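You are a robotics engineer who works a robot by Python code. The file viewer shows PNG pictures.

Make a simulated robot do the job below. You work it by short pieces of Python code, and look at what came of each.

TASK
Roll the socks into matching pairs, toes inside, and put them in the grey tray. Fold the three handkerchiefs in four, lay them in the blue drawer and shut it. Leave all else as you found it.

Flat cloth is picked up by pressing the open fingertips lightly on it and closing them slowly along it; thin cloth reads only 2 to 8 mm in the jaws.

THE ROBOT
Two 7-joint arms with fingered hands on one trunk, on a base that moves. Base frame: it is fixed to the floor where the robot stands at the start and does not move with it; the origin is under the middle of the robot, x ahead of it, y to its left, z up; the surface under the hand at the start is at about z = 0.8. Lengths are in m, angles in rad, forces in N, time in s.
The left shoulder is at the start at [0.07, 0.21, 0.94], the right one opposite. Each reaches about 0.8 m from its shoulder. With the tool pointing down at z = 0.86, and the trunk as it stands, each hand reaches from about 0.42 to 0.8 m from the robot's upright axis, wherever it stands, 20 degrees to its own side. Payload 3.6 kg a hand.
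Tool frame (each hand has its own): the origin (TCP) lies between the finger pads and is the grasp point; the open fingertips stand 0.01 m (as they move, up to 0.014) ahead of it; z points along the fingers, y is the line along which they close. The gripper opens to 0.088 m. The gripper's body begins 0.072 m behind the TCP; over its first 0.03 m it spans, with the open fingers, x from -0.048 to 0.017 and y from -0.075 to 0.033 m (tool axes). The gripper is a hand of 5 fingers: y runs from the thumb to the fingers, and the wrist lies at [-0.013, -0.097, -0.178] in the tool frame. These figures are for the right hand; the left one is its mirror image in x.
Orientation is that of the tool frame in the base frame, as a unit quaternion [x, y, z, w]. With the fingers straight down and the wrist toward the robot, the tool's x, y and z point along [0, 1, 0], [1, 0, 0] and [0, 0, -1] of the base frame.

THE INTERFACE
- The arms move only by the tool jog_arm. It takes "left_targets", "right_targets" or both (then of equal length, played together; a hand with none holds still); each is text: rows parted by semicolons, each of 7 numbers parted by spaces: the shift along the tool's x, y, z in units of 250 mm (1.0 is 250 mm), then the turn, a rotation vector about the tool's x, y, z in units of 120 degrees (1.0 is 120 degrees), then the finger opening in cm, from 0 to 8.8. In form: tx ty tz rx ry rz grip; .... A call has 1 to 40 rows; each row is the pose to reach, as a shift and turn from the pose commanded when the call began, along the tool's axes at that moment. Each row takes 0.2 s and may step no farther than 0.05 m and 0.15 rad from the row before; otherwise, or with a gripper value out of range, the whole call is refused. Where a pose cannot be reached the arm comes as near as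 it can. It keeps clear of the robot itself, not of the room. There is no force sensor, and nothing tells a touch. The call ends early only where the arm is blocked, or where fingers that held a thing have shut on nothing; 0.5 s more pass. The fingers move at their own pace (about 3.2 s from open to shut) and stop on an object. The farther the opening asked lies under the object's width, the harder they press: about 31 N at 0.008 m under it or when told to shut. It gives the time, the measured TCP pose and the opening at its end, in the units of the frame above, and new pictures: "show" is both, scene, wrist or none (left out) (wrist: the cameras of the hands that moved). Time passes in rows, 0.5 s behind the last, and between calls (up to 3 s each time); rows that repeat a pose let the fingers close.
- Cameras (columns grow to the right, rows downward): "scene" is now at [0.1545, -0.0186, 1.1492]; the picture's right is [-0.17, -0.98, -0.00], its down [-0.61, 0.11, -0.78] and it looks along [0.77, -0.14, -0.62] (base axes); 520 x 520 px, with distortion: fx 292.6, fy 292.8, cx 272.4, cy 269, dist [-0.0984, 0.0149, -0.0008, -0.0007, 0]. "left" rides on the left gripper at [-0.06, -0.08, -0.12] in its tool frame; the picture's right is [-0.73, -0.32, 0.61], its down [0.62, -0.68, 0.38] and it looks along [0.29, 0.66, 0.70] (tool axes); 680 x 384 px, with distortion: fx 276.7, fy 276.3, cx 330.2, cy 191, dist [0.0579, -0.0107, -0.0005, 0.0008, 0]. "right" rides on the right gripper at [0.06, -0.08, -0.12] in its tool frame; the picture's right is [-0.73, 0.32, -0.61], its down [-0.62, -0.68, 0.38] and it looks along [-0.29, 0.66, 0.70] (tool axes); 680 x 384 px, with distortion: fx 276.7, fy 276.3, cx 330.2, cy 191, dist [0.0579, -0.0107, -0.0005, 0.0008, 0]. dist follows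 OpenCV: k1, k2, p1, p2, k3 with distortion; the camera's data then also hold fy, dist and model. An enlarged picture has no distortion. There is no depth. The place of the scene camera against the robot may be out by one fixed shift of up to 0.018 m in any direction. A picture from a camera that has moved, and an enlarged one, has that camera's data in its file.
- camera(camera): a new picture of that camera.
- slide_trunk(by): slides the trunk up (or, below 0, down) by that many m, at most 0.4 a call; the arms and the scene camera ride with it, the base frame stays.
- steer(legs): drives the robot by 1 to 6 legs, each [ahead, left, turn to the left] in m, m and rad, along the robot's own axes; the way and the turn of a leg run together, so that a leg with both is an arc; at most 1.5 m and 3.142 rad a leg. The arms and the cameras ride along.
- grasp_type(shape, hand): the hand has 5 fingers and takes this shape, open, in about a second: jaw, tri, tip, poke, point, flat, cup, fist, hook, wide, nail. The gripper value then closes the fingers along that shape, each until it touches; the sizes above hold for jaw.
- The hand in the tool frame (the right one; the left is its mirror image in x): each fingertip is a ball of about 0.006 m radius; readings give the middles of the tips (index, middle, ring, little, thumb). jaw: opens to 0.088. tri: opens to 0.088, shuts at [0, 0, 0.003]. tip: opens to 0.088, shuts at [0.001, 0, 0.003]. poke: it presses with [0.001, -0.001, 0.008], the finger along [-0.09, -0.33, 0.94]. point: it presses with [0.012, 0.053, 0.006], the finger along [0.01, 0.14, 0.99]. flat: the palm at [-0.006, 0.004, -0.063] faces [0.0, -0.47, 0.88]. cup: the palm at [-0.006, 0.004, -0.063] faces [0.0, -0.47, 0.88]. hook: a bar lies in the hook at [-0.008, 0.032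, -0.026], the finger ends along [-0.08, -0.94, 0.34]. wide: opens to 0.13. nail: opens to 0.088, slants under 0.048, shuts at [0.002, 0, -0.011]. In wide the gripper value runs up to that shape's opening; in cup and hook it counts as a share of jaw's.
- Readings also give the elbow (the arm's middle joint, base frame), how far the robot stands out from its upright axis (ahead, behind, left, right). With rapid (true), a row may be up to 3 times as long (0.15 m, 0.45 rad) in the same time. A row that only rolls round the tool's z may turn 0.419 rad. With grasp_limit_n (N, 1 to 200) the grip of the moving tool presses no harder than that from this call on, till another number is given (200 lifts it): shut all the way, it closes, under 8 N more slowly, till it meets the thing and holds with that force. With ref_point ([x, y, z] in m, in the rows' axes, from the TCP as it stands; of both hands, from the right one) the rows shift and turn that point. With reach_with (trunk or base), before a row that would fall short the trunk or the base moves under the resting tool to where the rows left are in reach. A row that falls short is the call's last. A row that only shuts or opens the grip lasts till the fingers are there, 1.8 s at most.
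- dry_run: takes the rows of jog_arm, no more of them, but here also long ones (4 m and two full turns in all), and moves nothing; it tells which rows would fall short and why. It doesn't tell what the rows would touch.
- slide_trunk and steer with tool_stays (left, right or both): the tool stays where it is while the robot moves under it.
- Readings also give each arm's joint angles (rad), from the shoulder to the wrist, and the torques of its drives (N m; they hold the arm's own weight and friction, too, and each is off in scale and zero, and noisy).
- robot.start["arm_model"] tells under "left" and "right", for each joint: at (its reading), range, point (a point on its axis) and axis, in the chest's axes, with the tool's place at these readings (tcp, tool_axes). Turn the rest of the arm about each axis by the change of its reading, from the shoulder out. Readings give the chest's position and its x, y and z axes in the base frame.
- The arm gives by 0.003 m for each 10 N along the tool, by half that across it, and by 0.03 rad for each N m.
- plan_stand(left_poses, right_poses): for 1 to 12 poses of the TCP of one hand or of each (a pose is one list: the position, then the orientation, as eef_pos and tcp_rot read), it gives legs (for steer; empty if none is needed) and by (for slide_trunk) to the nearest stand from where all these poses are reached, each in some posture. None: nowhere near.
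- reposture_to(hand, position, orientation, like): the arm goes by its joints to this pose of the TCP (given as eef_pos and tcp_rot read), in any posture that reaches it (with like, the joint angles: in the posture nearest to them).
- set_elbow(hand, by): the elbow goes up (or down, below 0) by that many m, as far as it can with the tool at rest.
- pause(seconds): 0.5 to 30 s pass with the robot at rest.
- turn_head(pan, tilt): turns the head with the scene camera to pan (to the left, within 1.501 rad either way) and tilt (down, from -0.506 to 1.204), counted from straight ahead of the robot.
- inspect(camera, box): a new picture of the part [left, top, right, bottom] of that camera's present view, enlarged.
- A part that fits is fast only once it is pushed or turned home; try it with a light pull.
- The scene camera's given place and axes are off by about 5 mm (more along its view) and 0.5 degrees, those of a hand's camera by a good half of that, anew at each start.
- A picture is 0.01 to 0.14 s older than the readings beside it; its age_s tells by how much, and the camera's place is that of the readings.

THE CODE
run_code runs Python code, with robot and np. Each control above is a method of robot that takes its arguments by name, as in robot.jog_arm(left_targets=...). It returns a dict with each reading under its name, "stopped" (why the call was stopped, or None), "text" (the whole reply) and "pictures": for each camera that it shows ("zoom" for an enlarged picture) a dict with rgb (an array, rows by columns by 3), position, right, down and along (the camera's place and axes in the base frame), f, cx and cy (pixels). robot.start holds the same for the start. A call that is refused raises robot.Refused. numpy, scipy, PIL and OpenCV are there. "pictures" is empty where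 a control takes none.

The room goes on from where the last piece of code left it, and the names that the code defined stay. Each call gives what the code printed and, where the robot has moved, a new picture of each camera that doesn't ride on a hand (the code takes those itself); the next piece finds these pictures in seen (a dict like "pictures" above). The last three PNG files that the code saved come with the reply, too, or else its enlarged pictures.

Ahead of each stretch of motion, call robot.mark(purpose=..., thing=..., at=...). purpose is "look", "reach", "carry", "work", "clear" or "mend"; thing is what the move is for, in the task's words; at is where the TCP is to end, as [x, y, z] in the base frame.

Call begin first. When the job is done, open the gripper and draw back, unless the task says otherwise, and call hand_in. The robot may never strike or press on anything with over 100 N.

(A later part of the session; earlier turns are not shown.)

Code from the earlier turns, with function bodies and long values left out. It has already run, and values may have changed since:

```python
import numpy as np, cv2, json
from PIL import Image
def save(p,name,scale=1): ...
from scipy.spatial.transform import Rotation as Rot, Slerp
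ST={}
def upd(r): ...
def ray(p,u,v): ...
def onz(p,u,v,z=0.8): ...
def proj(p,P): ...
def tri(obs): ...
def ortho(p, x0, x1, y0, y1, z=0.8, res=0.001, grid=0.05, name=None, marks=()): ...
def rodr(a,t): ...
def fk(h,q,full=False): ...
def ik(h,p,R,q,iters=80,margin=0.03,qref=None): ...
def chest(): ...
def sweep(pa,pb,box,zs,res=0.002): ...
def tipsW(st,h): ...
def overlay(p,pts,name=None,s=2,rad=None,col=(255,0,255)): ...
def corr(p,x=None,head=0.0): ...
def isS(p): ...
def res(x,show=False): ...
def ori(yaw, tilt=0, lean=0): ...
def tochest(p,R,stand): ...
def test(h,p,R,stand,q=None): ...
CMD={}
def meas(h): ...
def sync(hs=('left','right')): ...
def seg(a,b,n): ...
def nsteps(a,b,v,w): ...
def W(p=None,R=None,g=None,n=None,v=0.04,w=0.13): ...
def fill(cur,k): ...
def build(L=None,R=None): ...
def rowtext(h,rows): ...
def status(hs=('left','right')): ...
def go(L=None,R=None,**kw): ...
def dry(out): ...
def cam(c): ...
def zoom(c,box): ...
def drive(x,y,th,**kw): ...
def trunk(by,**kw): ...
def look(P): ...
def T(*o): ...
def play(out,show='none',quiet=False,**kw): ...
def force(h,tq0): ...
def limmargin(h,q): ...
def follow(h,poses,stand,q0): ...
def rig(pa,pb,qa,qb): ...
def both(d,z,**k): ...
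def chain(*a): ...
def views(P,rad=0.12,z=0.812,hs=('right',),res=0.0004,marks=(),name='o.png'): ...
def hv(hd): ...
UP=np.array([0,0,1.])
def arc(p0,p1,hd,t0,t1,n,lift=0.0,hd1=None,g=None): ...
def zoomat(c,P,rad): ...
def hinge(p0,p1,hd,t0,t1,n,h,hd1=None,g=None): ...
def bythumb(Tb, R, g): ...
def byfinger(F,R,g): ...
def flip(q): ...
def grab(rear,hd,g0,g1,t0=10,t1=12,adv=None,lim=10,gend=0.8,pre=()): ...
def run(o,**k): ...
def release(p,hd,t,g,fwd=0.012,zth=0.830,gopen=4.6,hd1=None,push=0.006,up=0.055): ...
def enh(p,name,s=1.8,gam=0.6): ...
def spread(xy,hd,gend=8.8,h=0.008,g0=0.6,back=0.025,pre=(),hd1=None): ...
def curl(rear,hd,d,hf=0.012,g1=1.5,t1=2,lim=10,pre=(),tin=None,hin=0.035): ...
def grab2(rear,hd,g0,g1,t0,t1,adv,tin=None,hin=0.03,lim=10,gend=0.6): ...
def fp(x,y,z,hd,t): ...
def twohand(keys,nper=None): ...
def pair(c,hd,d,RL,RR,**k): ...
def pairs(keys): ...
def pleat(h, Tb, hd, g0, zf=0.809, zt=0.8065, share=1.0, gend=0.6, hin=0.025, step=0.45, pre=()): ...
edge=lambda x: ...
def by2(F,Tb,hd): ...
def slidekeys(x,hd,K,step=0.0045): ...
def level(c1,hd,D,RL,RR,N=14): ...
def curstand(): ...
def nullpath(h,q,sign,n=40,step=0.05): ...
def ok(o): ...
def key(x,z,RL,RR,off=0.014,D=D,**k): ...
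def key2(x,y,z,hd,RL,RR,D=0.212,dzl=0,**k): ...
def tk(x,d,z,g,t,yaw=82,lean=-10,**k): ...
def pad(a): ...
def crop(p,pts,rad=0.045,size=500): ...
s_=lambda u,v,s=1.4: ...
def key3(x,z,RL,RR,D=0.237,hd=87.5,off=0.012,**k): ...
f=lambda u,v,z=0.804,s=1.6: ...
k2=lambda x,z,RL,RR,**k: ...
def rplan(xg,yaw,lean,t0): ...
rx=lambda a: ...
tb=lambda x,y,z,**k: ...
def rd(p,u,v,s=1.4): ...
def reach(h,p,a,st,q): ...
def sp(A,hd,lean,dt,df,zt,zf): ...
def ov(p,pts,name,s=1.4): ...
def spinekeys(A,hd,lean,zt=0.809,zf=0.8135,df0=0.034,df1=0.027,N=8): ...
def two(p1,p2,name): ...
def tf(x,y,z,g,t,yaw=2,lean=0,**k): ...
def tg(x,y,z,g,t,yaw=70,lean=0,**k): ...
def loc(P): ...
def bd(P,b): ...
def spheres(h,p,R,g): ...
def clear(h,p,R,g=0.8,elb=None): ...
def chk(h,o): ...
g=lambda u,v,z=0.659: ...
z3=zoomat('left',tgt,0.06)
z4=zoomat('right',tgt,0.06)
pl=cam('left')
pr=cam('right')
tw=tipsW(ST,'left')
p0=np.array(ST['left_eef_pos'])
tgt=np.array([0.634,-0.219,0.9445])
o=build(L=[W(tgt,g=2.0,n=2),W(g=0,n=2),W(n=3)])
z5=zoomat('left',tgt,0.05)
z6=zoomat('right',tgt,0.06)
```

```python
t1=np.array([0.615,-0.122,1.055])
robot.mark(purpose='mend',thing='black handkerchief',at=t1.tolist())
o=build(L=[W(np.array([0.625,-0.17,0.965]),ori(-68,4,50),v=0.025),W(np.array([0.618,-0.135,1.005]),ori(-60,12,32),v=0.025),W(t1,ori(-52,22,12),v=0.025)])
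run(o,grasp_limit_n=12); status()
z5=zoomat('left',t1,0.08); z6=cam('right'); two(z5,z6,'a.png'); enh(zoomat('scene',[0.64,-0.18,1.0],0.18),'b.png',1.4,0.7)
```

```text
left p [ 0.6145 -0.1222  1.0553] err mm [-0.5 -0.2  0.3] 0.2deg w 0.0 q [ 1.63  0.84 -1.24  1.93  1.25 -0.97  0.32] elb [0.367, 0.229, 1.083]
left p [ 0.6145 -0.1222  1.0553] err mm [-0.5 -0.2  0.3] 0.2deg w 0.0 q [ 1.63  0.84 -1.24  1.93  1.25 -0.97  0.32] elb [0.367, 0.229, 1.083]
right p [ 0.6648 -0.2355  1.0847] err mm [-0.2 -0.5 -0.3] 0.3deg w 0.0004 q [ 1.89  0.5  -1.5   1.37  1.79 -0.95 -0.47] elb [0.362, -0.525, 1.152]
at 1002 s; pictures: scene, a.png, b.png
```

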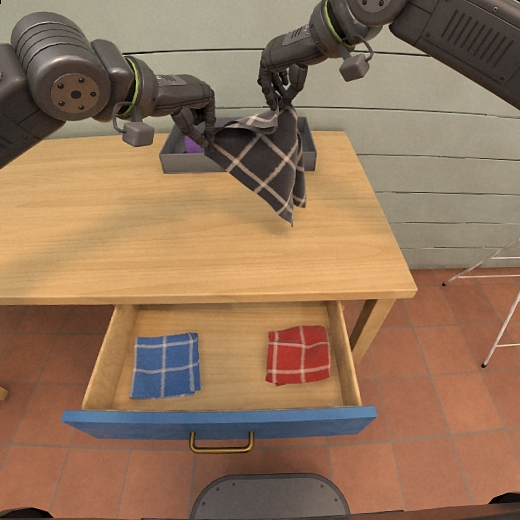

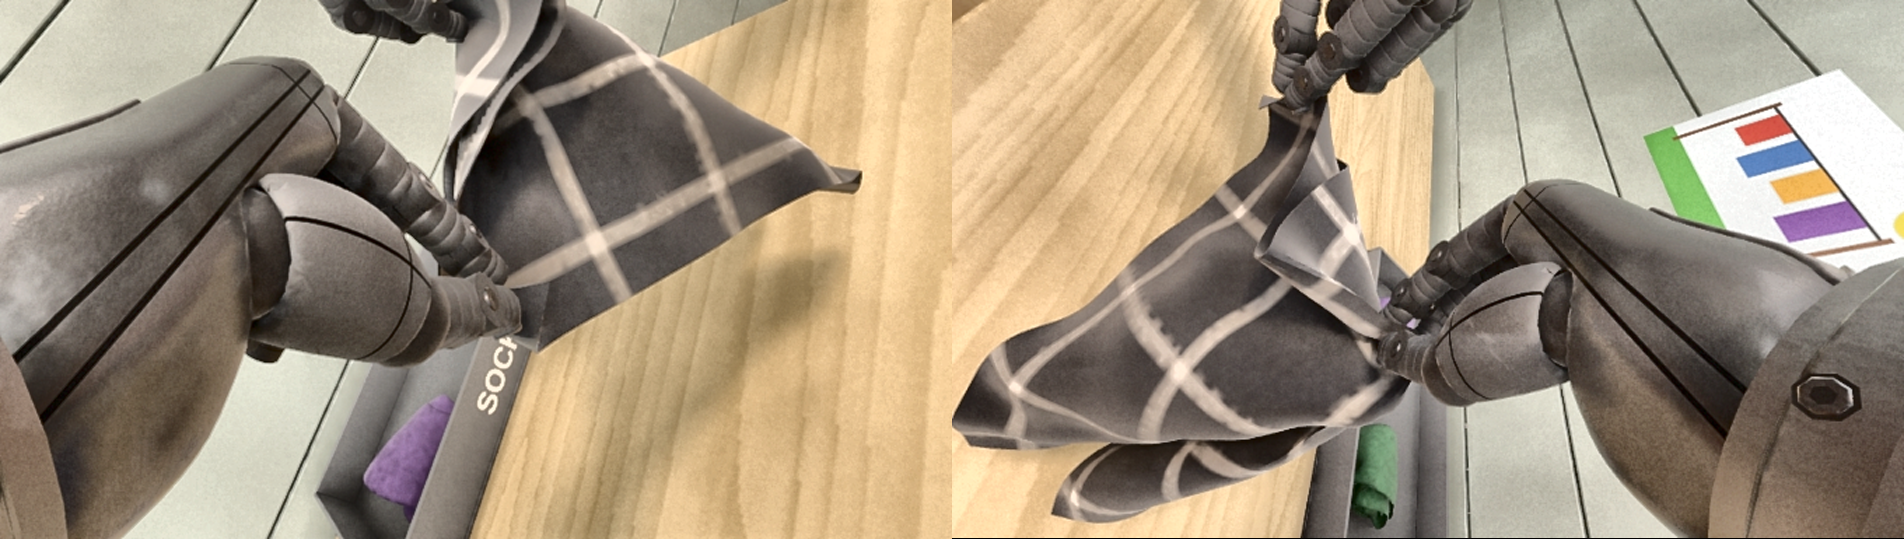

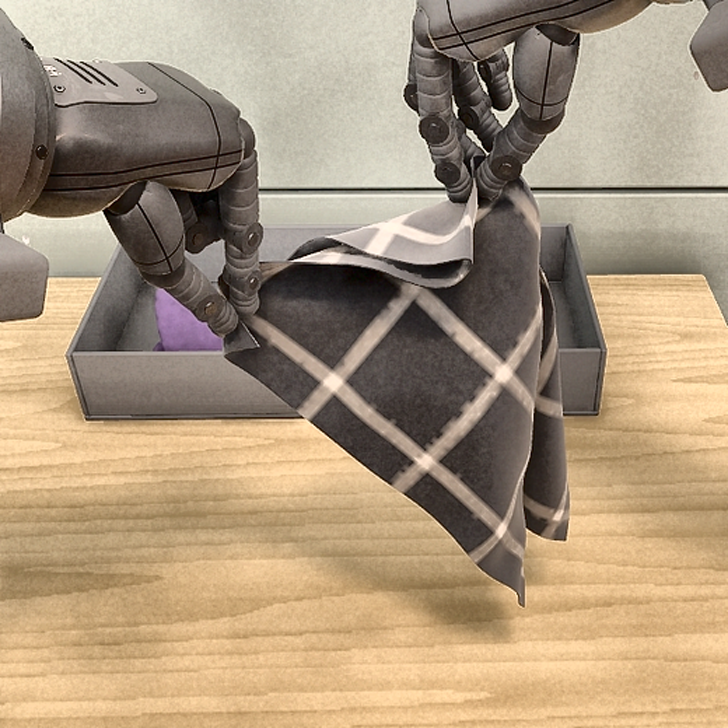

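```python
t1=np.array([0.60,-0.15,1.135]); t2=np.array([0.60,-0.37,1.03])
robot.mark(purpose='mend',thing='black handkerchief',at=t1.tolist())
o=build(L=[W(np.array([0.615,-0.125,1.065]),n=4),W(np.array([0.61,-0.13,1.10]),ori(-50,28,0),v=0.02),W(t1,ori(-50,30,-5),v=0.02)],
        R=[W(g=3.5,n=4),W(np.array([0.65,-0.29,1.11]),ori(66,18,-20),g=5,v=0.03),W(t2,ori(55,30,-20),g=7,v=0.03)])
run(o,grasp_limit_n=12); trunk(0.05); status()
enh(zoomat('scene',[0.60,-0.15,1.0],0.22),'b.png',1.4,0.7); two(cam('left'),cam('right'),'a.png')
```

```text
left p [ 0.5997 -0.1505  1.1343] err mm [-0.3 -0.5 -0.7] 0.2deg w 0.0 q [ 1.65  0.79 -1.09  1.8   1.54 -0.92  0.3 ] elb [0.376, 0.217, 1.093]
right p [ 0.5995 -0.3716  1.0292] err mm [-0.5 -1.6 -0.8] 0.2deg w 0.0707 q [ 1.72  1.15 -1.52  1.99  1.47 -0.52 -0.08] elb [0.234, -0.664, 1.084]
chest [0.05, -0.1726, 1.1112] None
left p [ 0.5997 -0.1506  1.1837] err mm [0. 0. 0.] 0.0deg w 0.0 q [ 1.66  0.79 -1.1   1.8   1.54 -0.92  0.3 ] elb [0.375, 0.218, 1.144]
right p [ 0.5999 -0.3715  1.079 ] err mm [0. 0. 0.] 0.0deg w 0.0707 q [ 1.72  1.15 -1.52  1.99  1.47 -0.51 -0.08] elb [0.235, -0.664, 1.135]
at 1007 s; pictures: scene, b.png, a.png
```

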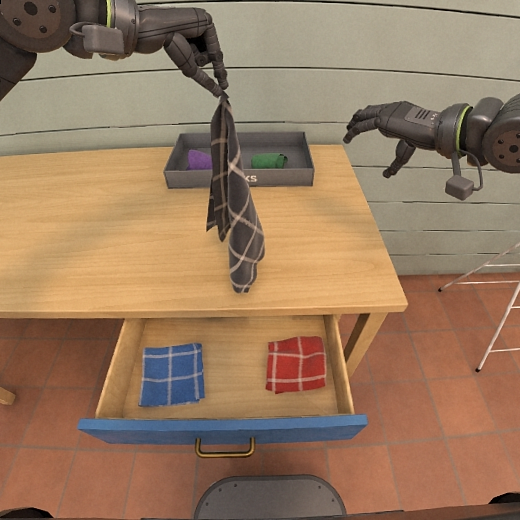

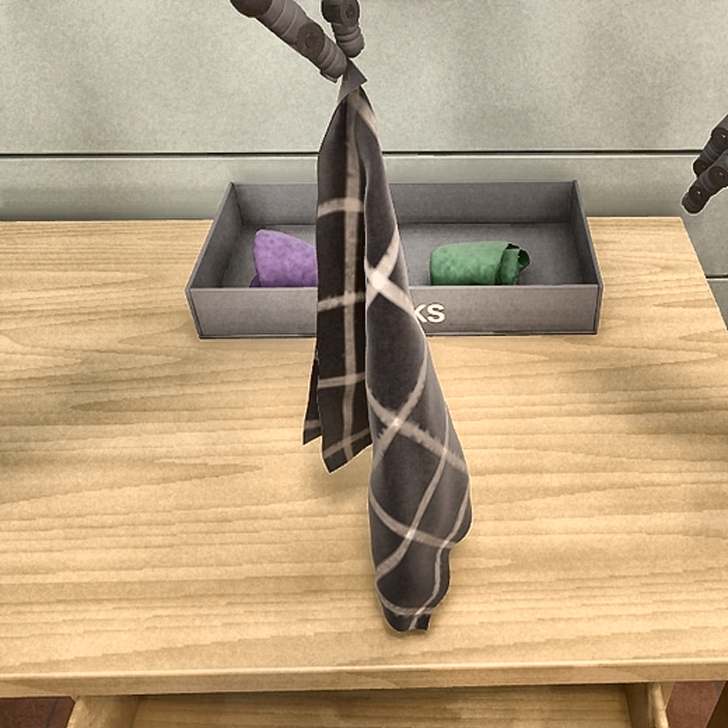

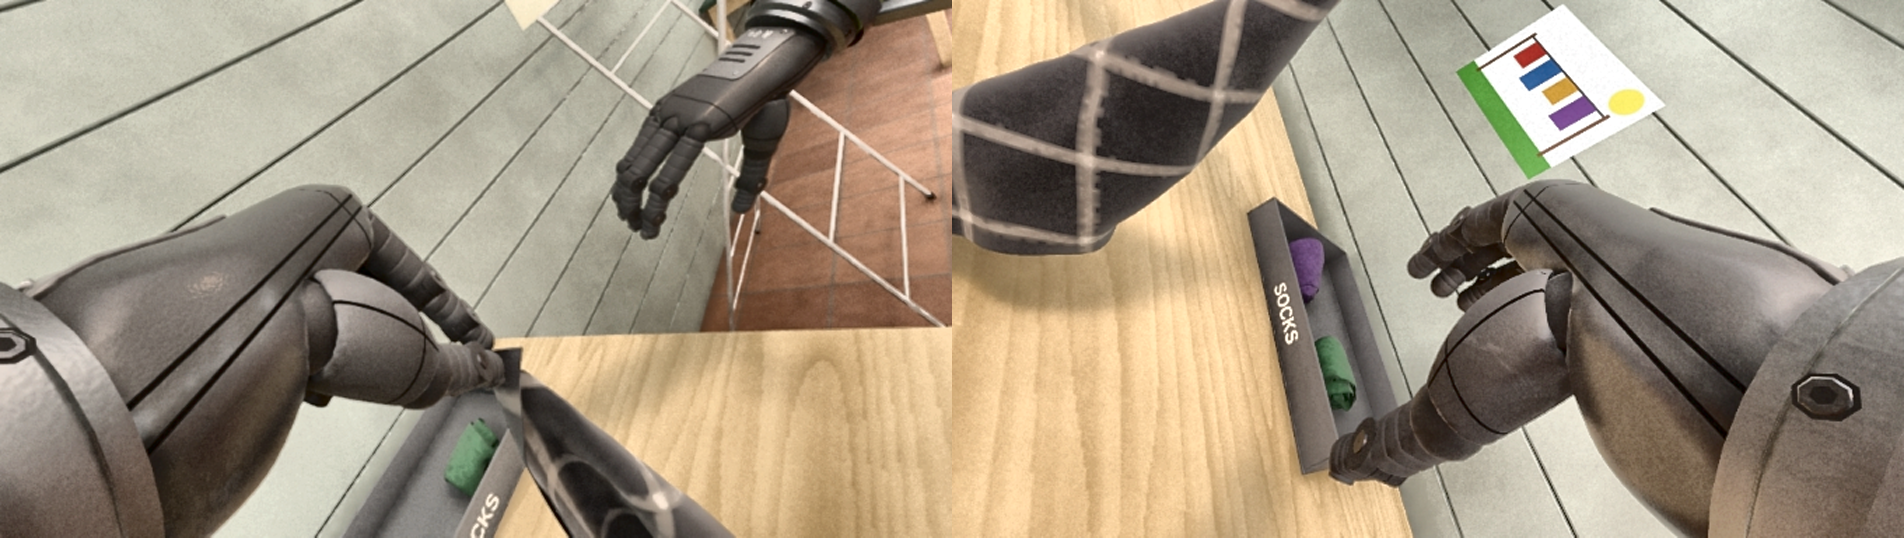

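```python
zs=zoomat('scene',[0.60,-0.14,0.95],0.11); enh(zs,'b.png',1.4,0.6)
zs2=zoomat('scene',[0.60,-0.15,1.13],0.08); enh(zs2,'c.png',1.2,0.6)
pr=cam('right'); enh(pr,'a.png',1.6,0.6)
print(zs['position'],pr['position'])
A=np.array(ST['left_eef_pos'])
def onsphere(p,u,v,s,C,r):
    d=rd(p,u/s,v/s); o=np.array(p['position']); b=(o-C)@d; c=(o-C)@(o-C)-r*r; D=b*b-c
    if D<0: return o-b*d,None
    return o+(-b-np.sqrt(D))*d,o+(-b+np.sqrt(D))*d
```

```text
[ 0.186  -0.1786  1.297 ] [ 0.4541 -0.4106  1.1193]
at 1011 s; pictures: b.png, c.png, a.png
```

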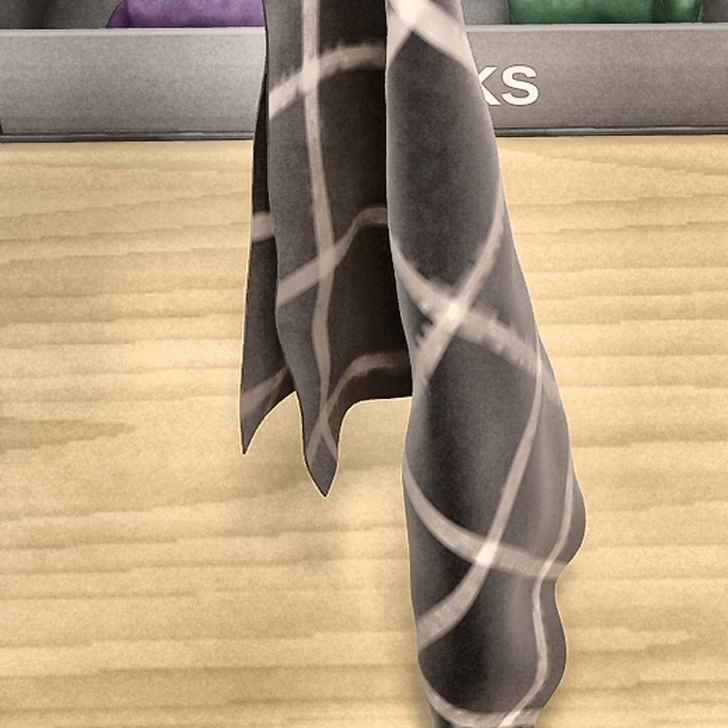

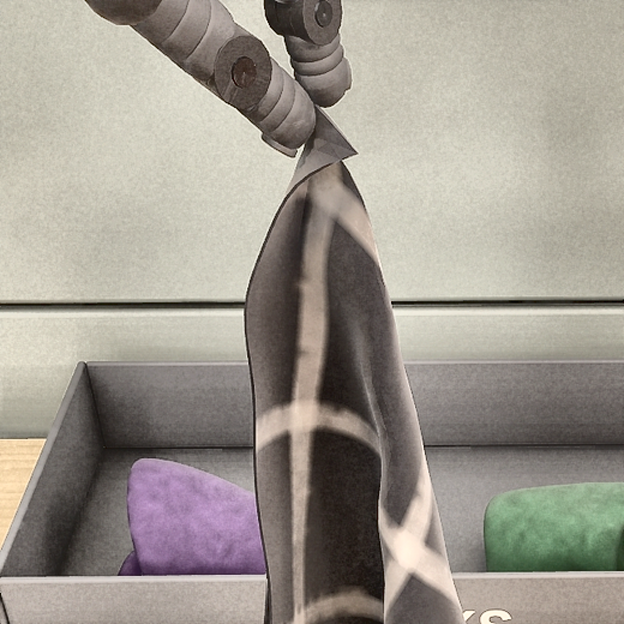

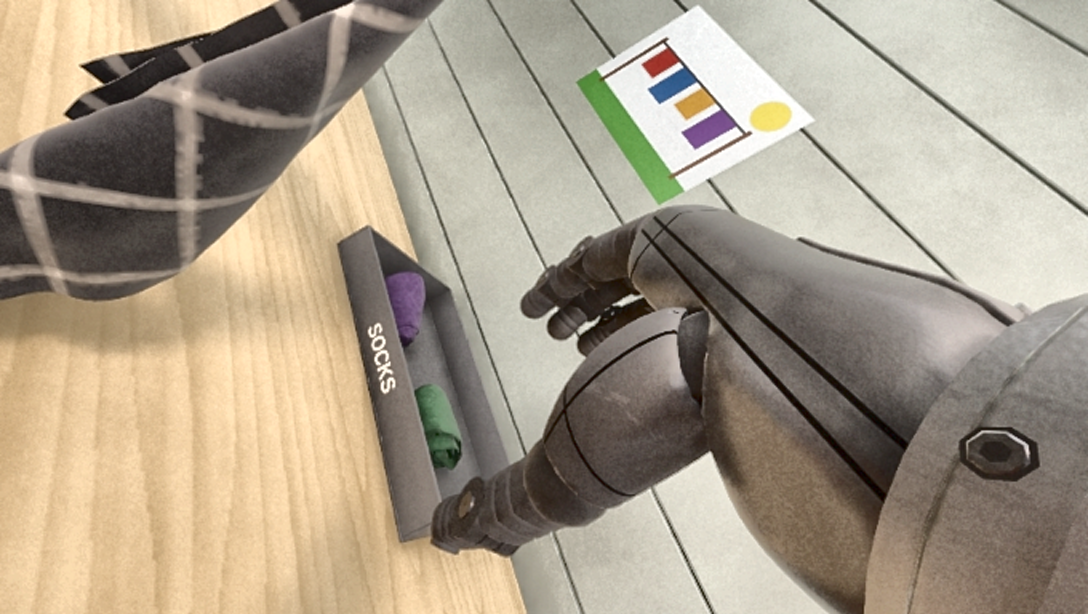

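```python
zs=zoomat('scene',[0.60,-0.13,0.95],0.11); zr=zoomat('right',[0.58,-0.14,0.96],0.11); two(zs,zr,'a.png')
```

```text
at 1011 s; pictures: a.png
```

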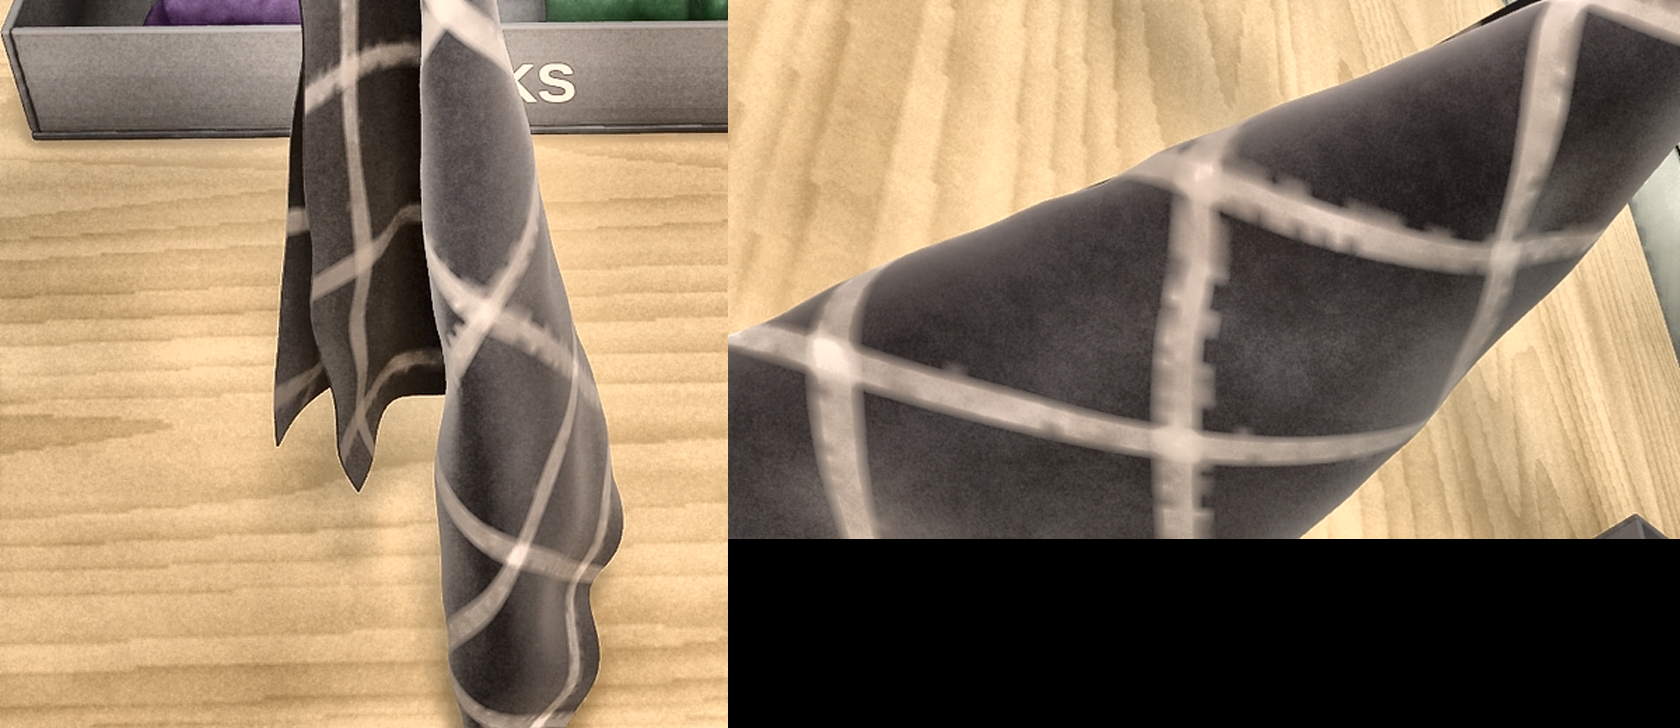

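```python
ims=[];ims2=[]
for i in range(4):
    r_=robot.camera(camera='right'); p=r_['pictures']['right']; print(r_.get('time'),p.get('age_s'))
    ims.append(np.array(p['rgb'])[:220,:300])
    r_=robot.camera(camera='scene'); p=r_['pictures']['scene']; ims2.append(np.array(p['rgb'])[80:300,100:400])
im=np.vstack([np.hstack(ims),np.hstack(ims2)]).astype(np.uint8)
Image.fromarray(cv2.resize(im,None,fx=1.5,fy=1.5)).save('a.png'); print(r_['text'][:400])
```

```text
None 0.029
None 0.029
None 0.029
None 0.029
taken
at 1011 s; pictures: a.png
```

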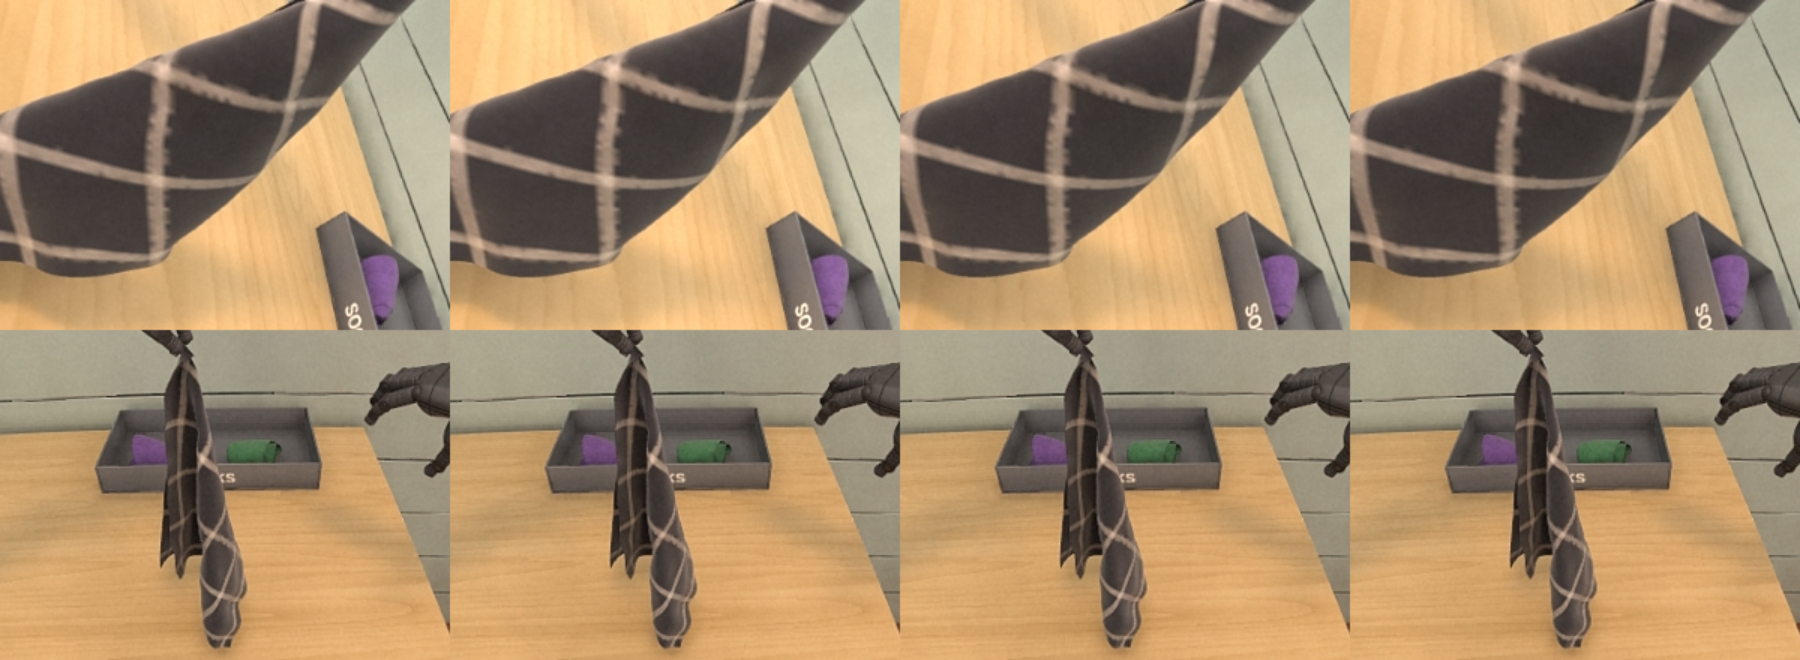

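```python
def onsphere(p,u,v,s,C,r):
    d=rd(p,u,v,s); d=d/np.linalg.norm(d); o=np.array(p['position']); b=(o-C)@d; c=(o-C)@(o-C)-r*r; D=b*b-c
    if D<0: return o-b*d,None
    return o+(-b-np.sqrt(D))*d,o+(-b+np.sqrt(D))*d
for uv in [(359,491),(277,446)]:
    for r in (0.24,0.25,0.26): print(uv,r,onsphere(zs,*uv,1.4,A,r))
T((zs,359,491,1.4),(pr,80,65,1.6)); T((zs,277,446,1.4),(pr,65,115,1.6));T((zs,359,491,1.4),(pr,65,115,1.6)); T((zs,277,446,1.4),(pr,80,65,1.6))
print('ridge crossings')
T((zs,483,318,1.4),(zr,1200-728,175,1.4)); T((zs,519,556,1.4),(zr,830-728,355,1.4)); T((zs,440,30,1.4),(zr,1565-728,10,1.4)); T((zs,578,365,1.4),(zr,1180-728,440,1.4))
enh(pr,'a.png',1.6,0.6)
```

```text
(359, 491) 0.24 (array([ 0.3674, -0.1525,  1.1236]), array([ 0.5483, -0.1265,  0.9505]))
(359, 491) 0.25 (array([ 0.3543, -0.1544,  1.1361]), array([ 0.5614, -0.1246,  0.938 ]))
(359, 491) 0.26 (array([ 0.3423, -0.1561,  1.1476]), array([ 0.5734, -0.1229,  0.9265]))
(277, 446) 0.24 (array([ 0.3647, -0.1431,  1.1354]), array([ 0.5691, -0.1025,  0.9506]))
(277, 446) 0.25 (array([ 0.3525, -0.1455,  1.1464]), array([ 0.5813, -0.1   ,  0.9396]))
(277, 446) 0.26 (array([ 0.3411, -0.1478,  1.1568]), array([ 0.5927, -0.0978,  0.9292]))
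[ 0.5626 -0.1243  0.9388] [1.5 1.5]
[ 0.5948 -0.1001  0.9056] [16.8 16.8]
[ 0.5801 -0.1229  0.912 ] [6. 6.]
[ 0.5765 -0.1018  0.9332] [8.1 8.1]
ridge crossings
[ 0.57   -0.1653  0.9904] [1.4 1.4]
[ 0.556  -0.1703  0.9088] [2.2 2.2]
[ 0.5852 -0.1608  1.0706] [0.5 0.5]
[ 0.597  -0.192   0.9476] [2.6 2.6]
at 1011 s; pictures: a.png
```

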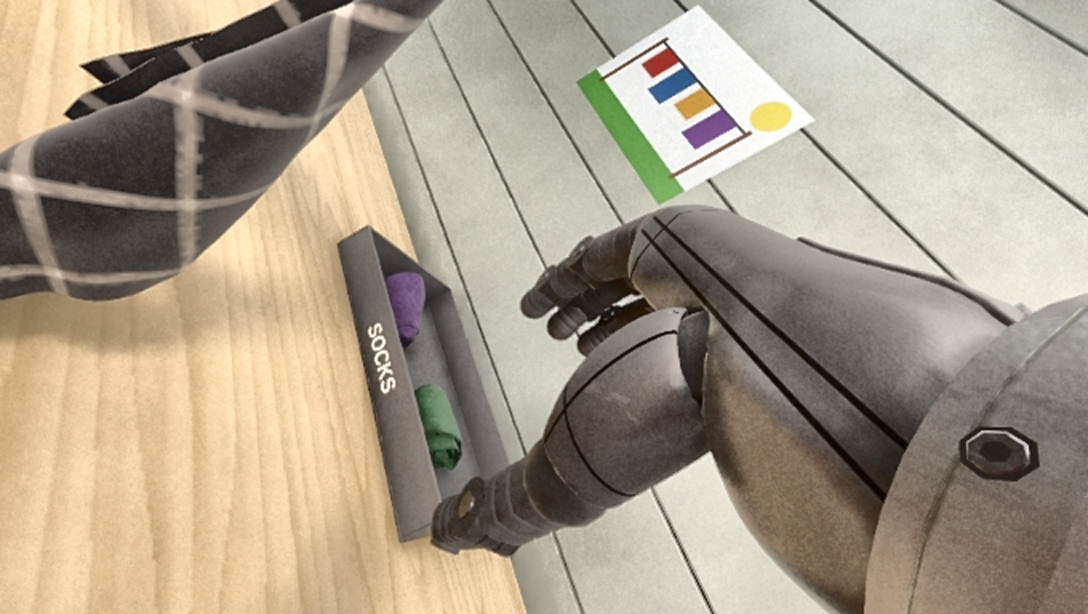

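```python
q0=np.array(ST['right_joints'] if 'right_joints' in ST else [1.72,1.15,-1.52,1.99,1.47,-0.51,-0.08]); stand=curstand(); print(stand)
p0,R0=CMD['right'][:2]
for sh in [(0,0),(0.04,-0.07),(0.05,-0.11)]:
  for yaw,lean in [(82,-60),(82,-45),(92,-50)]:
    Rg=ori(yaw,0,lean); G=np.array([0.574+sh[0],-0.128+sh[1],0.951]); S=G-0.065*np.array([*hv(yaw-90)[:2],0])+0.012*UP
    sl=Slerp([0,1],Rot.from_matrix([R0,Rg]))
    poses=[(p0+(S-p0)*s,sl(s).as_matrix()) for s in np.linspace(0.1,1,10)]+[(S+(G-S)*s,Rg) for s in (0.5,1)]
    Q,E=follow('right',poses,stand,q0); print(sh,yaw,lean,np.round(Q[9],2),np.round(Q[-1],2),round(E.max(),4))
```

```text
(0.0451, -0.1716, -0.068, 1.1112)
(0, 0) 82 -60 [ 1.55  0.34 -1.73  2.22  0.28 -1.22  0.31] [ 1.54  0.38 -1.74  2.01  0.29 -0.99  0.25] 0.0
(0, 0) 82 -45 [ 1.64  0.37 -1.69  2.14  0.64 -1.05  0.31] [ 1.63  0.38 -1.72  1.92  0.69 -0.86  0.17] 0.0
(0, 0) 92 -50 [ 1.59  0.49 -1.68  2.19  0.59 -0.89  0.12] [ 1.6   0.44 -1.72  1.94  0.67 -0.7  -0.01] 0.0
(0.04, -0.07) 82 -60 [ 1.51  0.6  -1.69  2.22  0.31 -0.99  0.17] [ 1.51  0.58 -1.7   1.98  0.34 -0.78  0.1 ] 0.0
(0.04, -0.07) 82 -45 [ 1.63  0.6  -1.69  2.12  0.72 -0.87  0.11] [ 1.63  0.56 -1.73  1.87  0.83 -0.7  -0.06] 0.0
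(0.04, -0.07) 92 -50 [ 1.59  0.71 -1.68  2.14  0.74 -0.69 -0.13] [ 1.62  0.61 -1.74  1.87  0.88 -0.52 -0.29] 0.0
(0.05, -0.11) 82 -60 [ 1.49  0.74 -1.67  2.23  0.33 -0.88  0.09] [ 1.5   0.69 -1.69  1.98  0.39 -0.69  0.02] 0.0
(0.05, -0.11) 82 -45 [ 1.63  0.73 -1.69  2.13  0.79 -0.79 -0.01] [ 1.64  0.66 -1.74  1.87  0.91 -0.63 -0.19] 0.0
(0.05, -0.11) 92 -50 [ 1.6   0.83 -1.69  2.13  0.85 -0.6  -0.28] [ 1.63  0.7  -1.76  1.86  1.03 -0.45 -0.47] 0.0
at 1011 s; pictures: none, as the robot has not moved
```

```python
Rg=ori(85,0,-58); G=np.array([0.574,-0.130,0.951]); S=np.array([0.522,-0.127,0.957])
robot.mark(purpose='reach',thing='black handkerchief',at=S.tolist())
upd(robot.grasp_type(shape='tip',hand='right')); CMD['right'][2]=8.8
o=build(R=[W(np.array([0.53,-0.32,1.03]),ori(68,18,-36),g=5.5,v=0.035),W(np.array([0.495,-0.22,0.985]),ori(80,6,-52),g=3,v=0.035),W(np.array([0.50,-0.15,0.965]),Rg,g=2.2,v=0.025),W(S,v=0.015),W(n=2)])
run(o,grasp_limit_n=12); status()
zs=zoomat('scene',G,0.07); zr=zoomat('right',G,0.07); two(zs,zr,'a.png')
```

```text
right p [ 0.5207 -0.1257  0.9585] err mm [-1.3  1.3  1.5] 0.4deg w 0.0207 q [ 1.54  0.41 -1.69  2.22  0.35 -1.11  0.24] elb [0.388, -0.501, 1.094]
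left p [ 0.5994 -0.1494  1.1844] err mm [-0.3  1.2  0.7] 0.2deg w 0.0 q [ 1.67  0.78 -1.09  1.79  1.55 -0.93  0.3 ] elb [0.376, 0.216, 1.142]
right p [ 0.5207 -0.1257  0.9585] err mm [-1.3  1.3  1.5] 0.4deg w 0.0207 q [ 1.54  0.41 -1.69  2.22  0.35 -1.11  0.24] elb [0.388, -0.501, 1.094]
at 1016 s; pictures: scene, a.png
```

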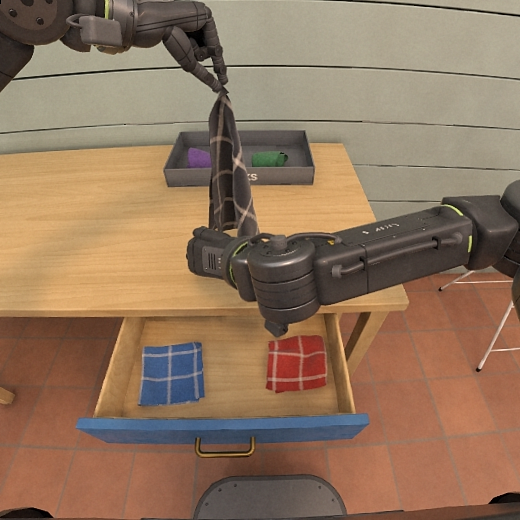

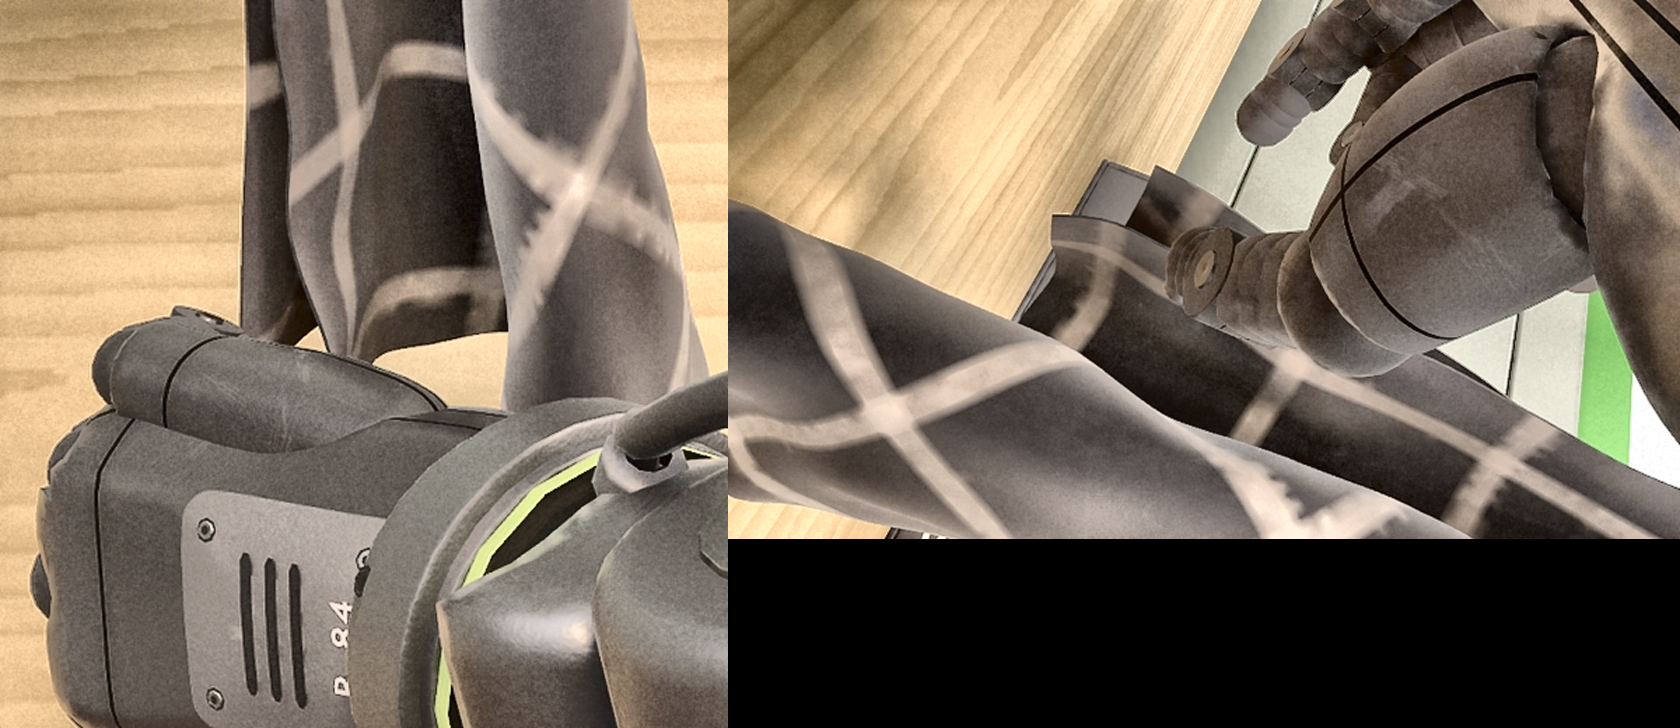

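```python
def near_ray(p,u,v,s,P):
    d=rd(p,u,v,s); d=d/np.linalg.norm(d); o=np.array(p['position']); X=o+((P-o)@d)*d; return X,np.linalg.norm(X-P)
print(zr['position'])
print(near_ray(zr,1052-728,215,1.4,np.array([0.5626,-0.1243,0.9388])))
print(near_ray(zr,1156-728,165,1.4,np.array([0.581,-0.10,0.94])))
T((zs,350,138,1.4),(zr,1298-728,362,1.4)); T((zs,350,335,1.4),(zr,1108-728,250,1.4)); T((zs,577,185,1.4),(zr,1298-728,520,1.4))
tw=tipsW(ST,'right'); p0=np.array(ST['right_eef_pos']); print(tw-p0)
G=np.array([0.573,-0.130,0.951])
pts=np.vstack([tw[[0,4]]-p0+G,G,tw[[0,4]]])
a=overlay(zr,pts,'a.png',s=1.6,rad=0.006)
```

```text
[ 0.381  -0.1942  0.9721]
(array([ 0.5584, -0.1348,  0.9149]), np.float64(0.026403909648044704))
(array([ 0.58  , -0.1046,  0.9267]), np.float64(0.014121423372870425))
[ 0.6105 -0.1295  0.98  ] [1.2 1.2]
[ 0.6269 -0.118   0.9151] [2.2 2.2]
[ 0.5793 -0.1706  0.9893] [0.9 0.9]
[[ 0.004   0.0158 -0.0024]
 [-0.0304 -0.0009  0.027 ]
 [-0.0274 -0.0028  0.0423]
 [-0.027  -0.005   0.0537]
 [ 0.0016 -0.0173 -0.0012]]
at 1016 s; pictures: a.png
```

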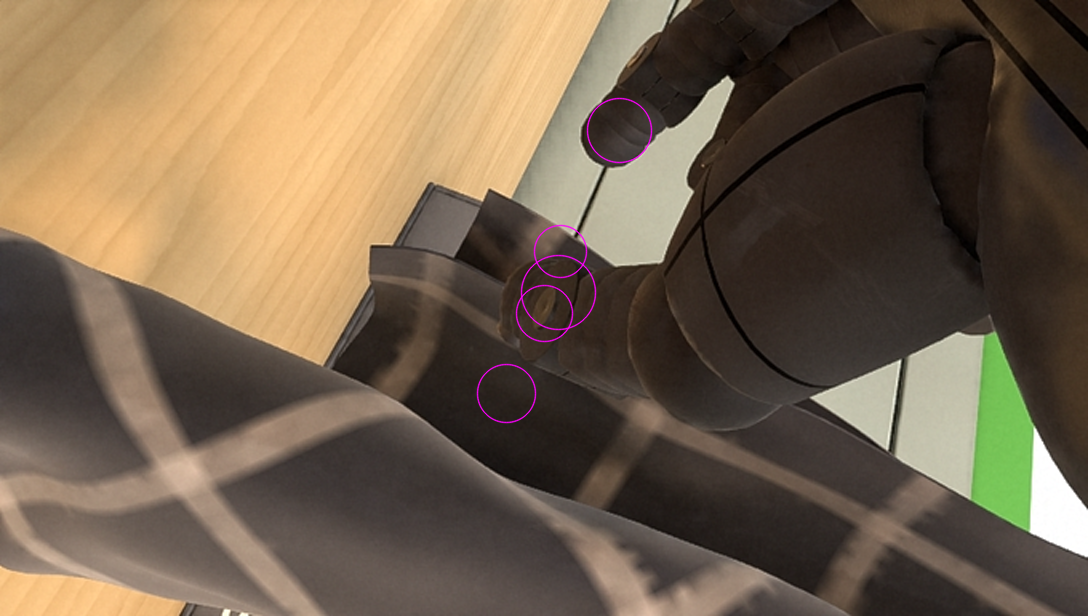

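```python
Rg=ori(72,0,-58); G=np.array([0.619,-0.1205,0.909]); S=G-0.025*hv(-10)
robot.mark(purpose='reach',thing='black handkerchief',at=G.tolist())
o=build(R=[W(np.array([0.545,-0.113,0.925]),ori(76,0,-58),v=0.02),W(np.array([0.572,-0.112,0.911]),Rg,v=0.015),W(S,v=0.012),W(n=1)])
run(o,grasp_limit_n=12); status()
zs=zoomat('scene',G,0.07); zr=zoomat('right',G,0.06)
tw=tipsW(ST,'right'); p0=np.array(ST['right_eef_pos'])
pts=np.vstack([tw[[0,4]]-p0+G,G,[0.607,-0.118,0.897]])
overlay(zr,pts,'b.png',s=1.4,rad=0.006); two(zs,zr,'a.png')
```

```text
right p [ 0.5925 -0.1145  0.9101] err mm [-1.9  1.7  1.1] 0.5deg w 0.0207 q [ 1.43  0.24 -1.71  1.88  0.24 -1.16  0.3 ] elb [0.4001, -0.452, 1.059]
left p [ 0.5994 -0.1492  1.1843] err mm [-0.3  1.4  0.6] 0.2deg w 0.0 q [ 1.67  0.79 -1.09  1.79  1.55 -0.93  0.3 ] elb [0.376, 0.216, 1.142]
right p [ 0.5925 -0.1145  0.9101] err mm [-1.9  1.7  1.1] 0.5deg w 0.0207 q [ 1.43  0.24 -1.71  1.88  0.24 -1.16  0.3 ] elb [0.4001, -0.452, 1.059]
at 1018 s; pictures: scene, b.png, a.png
```

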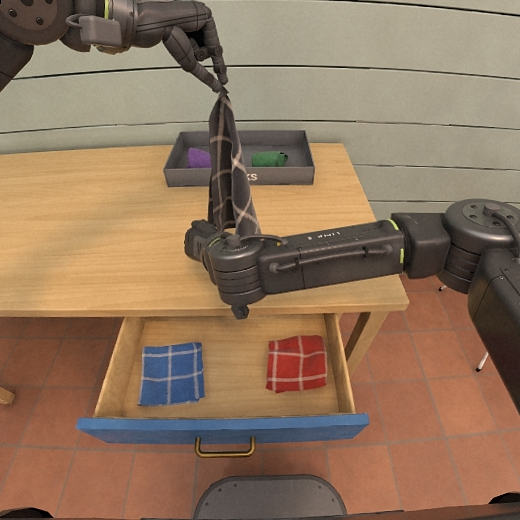

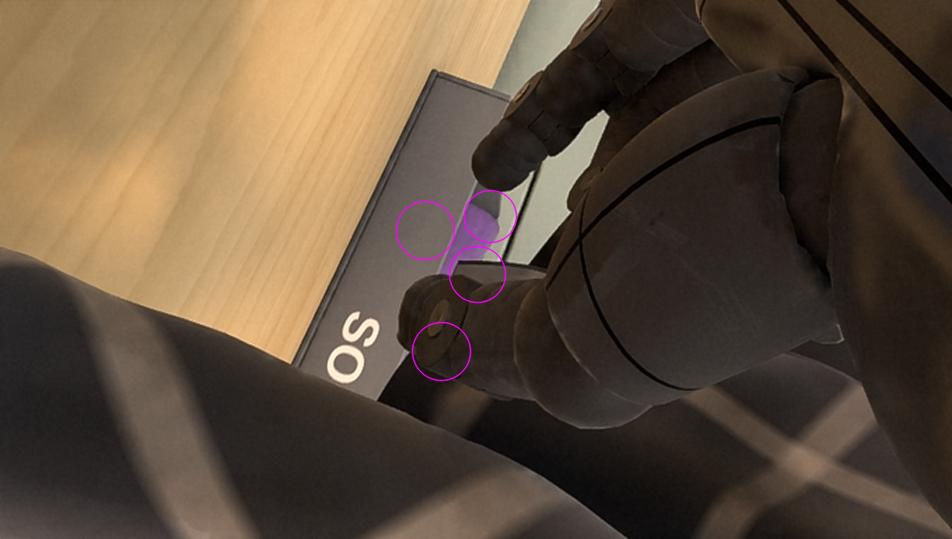

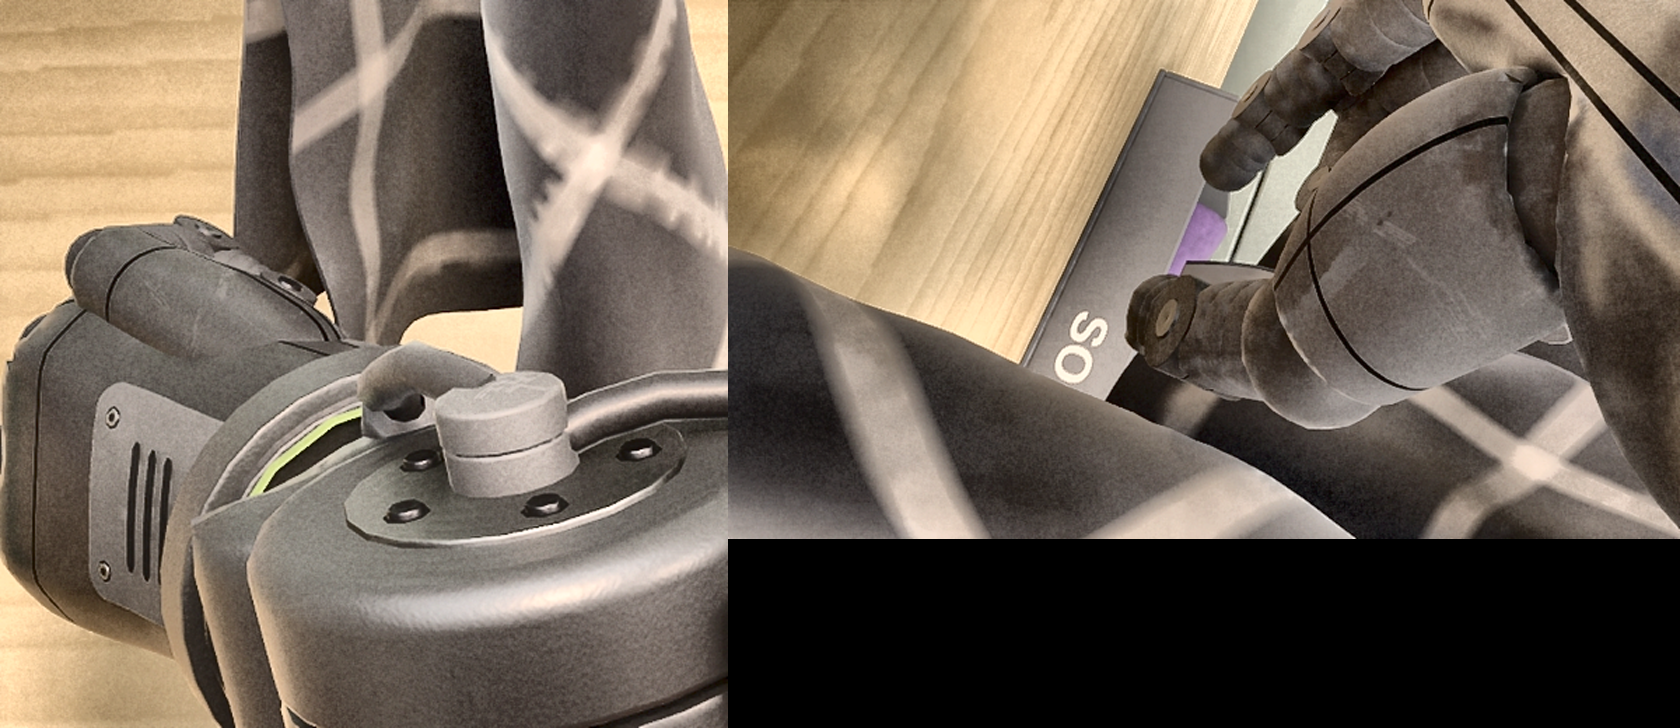

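```python
def cross_rays(rs):
    A_=np.zeros((3,3)); b_=np.zeros(3)
    for o,d in rs:
        d=np.array(d,float)/np.linalg.norm(d); M=np.eye(3)-np.outer(d,d); A_+=M; b_+=M@np.array(o)
    X=np.linalg.solve(A_,b_); return X,[round(1000*np.linalg.norm(np.cross(X-o,d))/np.linalg.norm(d),1) for o,d in rs]
r1=(np.array([0.381,-0.1942,0.9721]),np.array([0.1774,0.0594,-0.0572]))
r2=(np.array(zr['position']),rd(zr,458,262,1.4))
r3=(np.array([0.186,-0.1786,1.297]),np.array([0.5614,-0.1246,0.938])-np.array([0.186,-0.1786,1.297]))
for c in [(r1,r2),(r2,r3),(r1,r3),(r1,r2,r3)]: print(cross_rays(c))
T((zs,370,88,1.4),(zr,1535-728,460,1.4))
print(tw)
```

```text
(array([ 0.5806, -0.1268,  0.9082]), [np.float64(0.7), np.float64(0.7)])
(array([ 0.5943, -0.1218,  0.907 ]), [np.float64(1.9), np.float64(1.9)])
(array([ 0.6008, -0.1197,  0.9009]), [np.float64(0.9), np.float64(0.9)])
(array([ 0.5954, -0.1219,  0.9052]), [np.float64(2.2), np.float64(2.4), np.float64(2.2)])
[ 0.6117 -0.1304  0.9806] [1.7 1.7]
[[ 0.5999 -0.1     0.9076]
 [ 0.5627 -0.1085  0.9371]
 [ 0.5652 -0.1109  0.9524]
 [ 0.5652 -0.1131  0.9638]
 [ 0.5902 -0.1317  0.909 ]]
at 1018 s; pictures: none, as the robot has not moved
```

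```python
G=np.array([0.612,-0.1235,0.917])
robot.mark(purpose='reach',thing='black handkerchief',at=G.tolist())
o=build(R=[W(np.array([0.603,-0.122,0.913]),v=0.008),W(G,v=0.008),W(n=1)])
run(o,grasp_limit_n=12); status()
zs=zoomat('scene',G,0.06); zr=zoomat('right',G,0.05); two(zs,zr,'a.png')
```

```text
right p [ 0.6108 -0.1217  0.9183] err mm [-1.2  1.8  1.3] 0.4deg w 0.0207 q [ 1.45  0.26 -1.7   1.84  0.28 -1.1   0.27] elb [0.4, -0.457, 1.065]
left p [ 0.5995 -0.1492  1.1843] err mm [-0.2  1.4  0.6] 0.2deg w 0.0 q [ 1.67  0.79 -1.09  1.79  1.55 -0.93  0.3 ] elb [0.376, 0.216, 1.142]
right p [ 0.6108 -0.1217  0.9183] err mm [-1.2  1.8  1.3] 0.4deg w 0.0207 q [ 1.45  0.26 -1.7   1.84  0.28 -1.1   0.27] elb [0.4, -0.457, 1.065]
at 1019 s; pictures: scene, a.png
```

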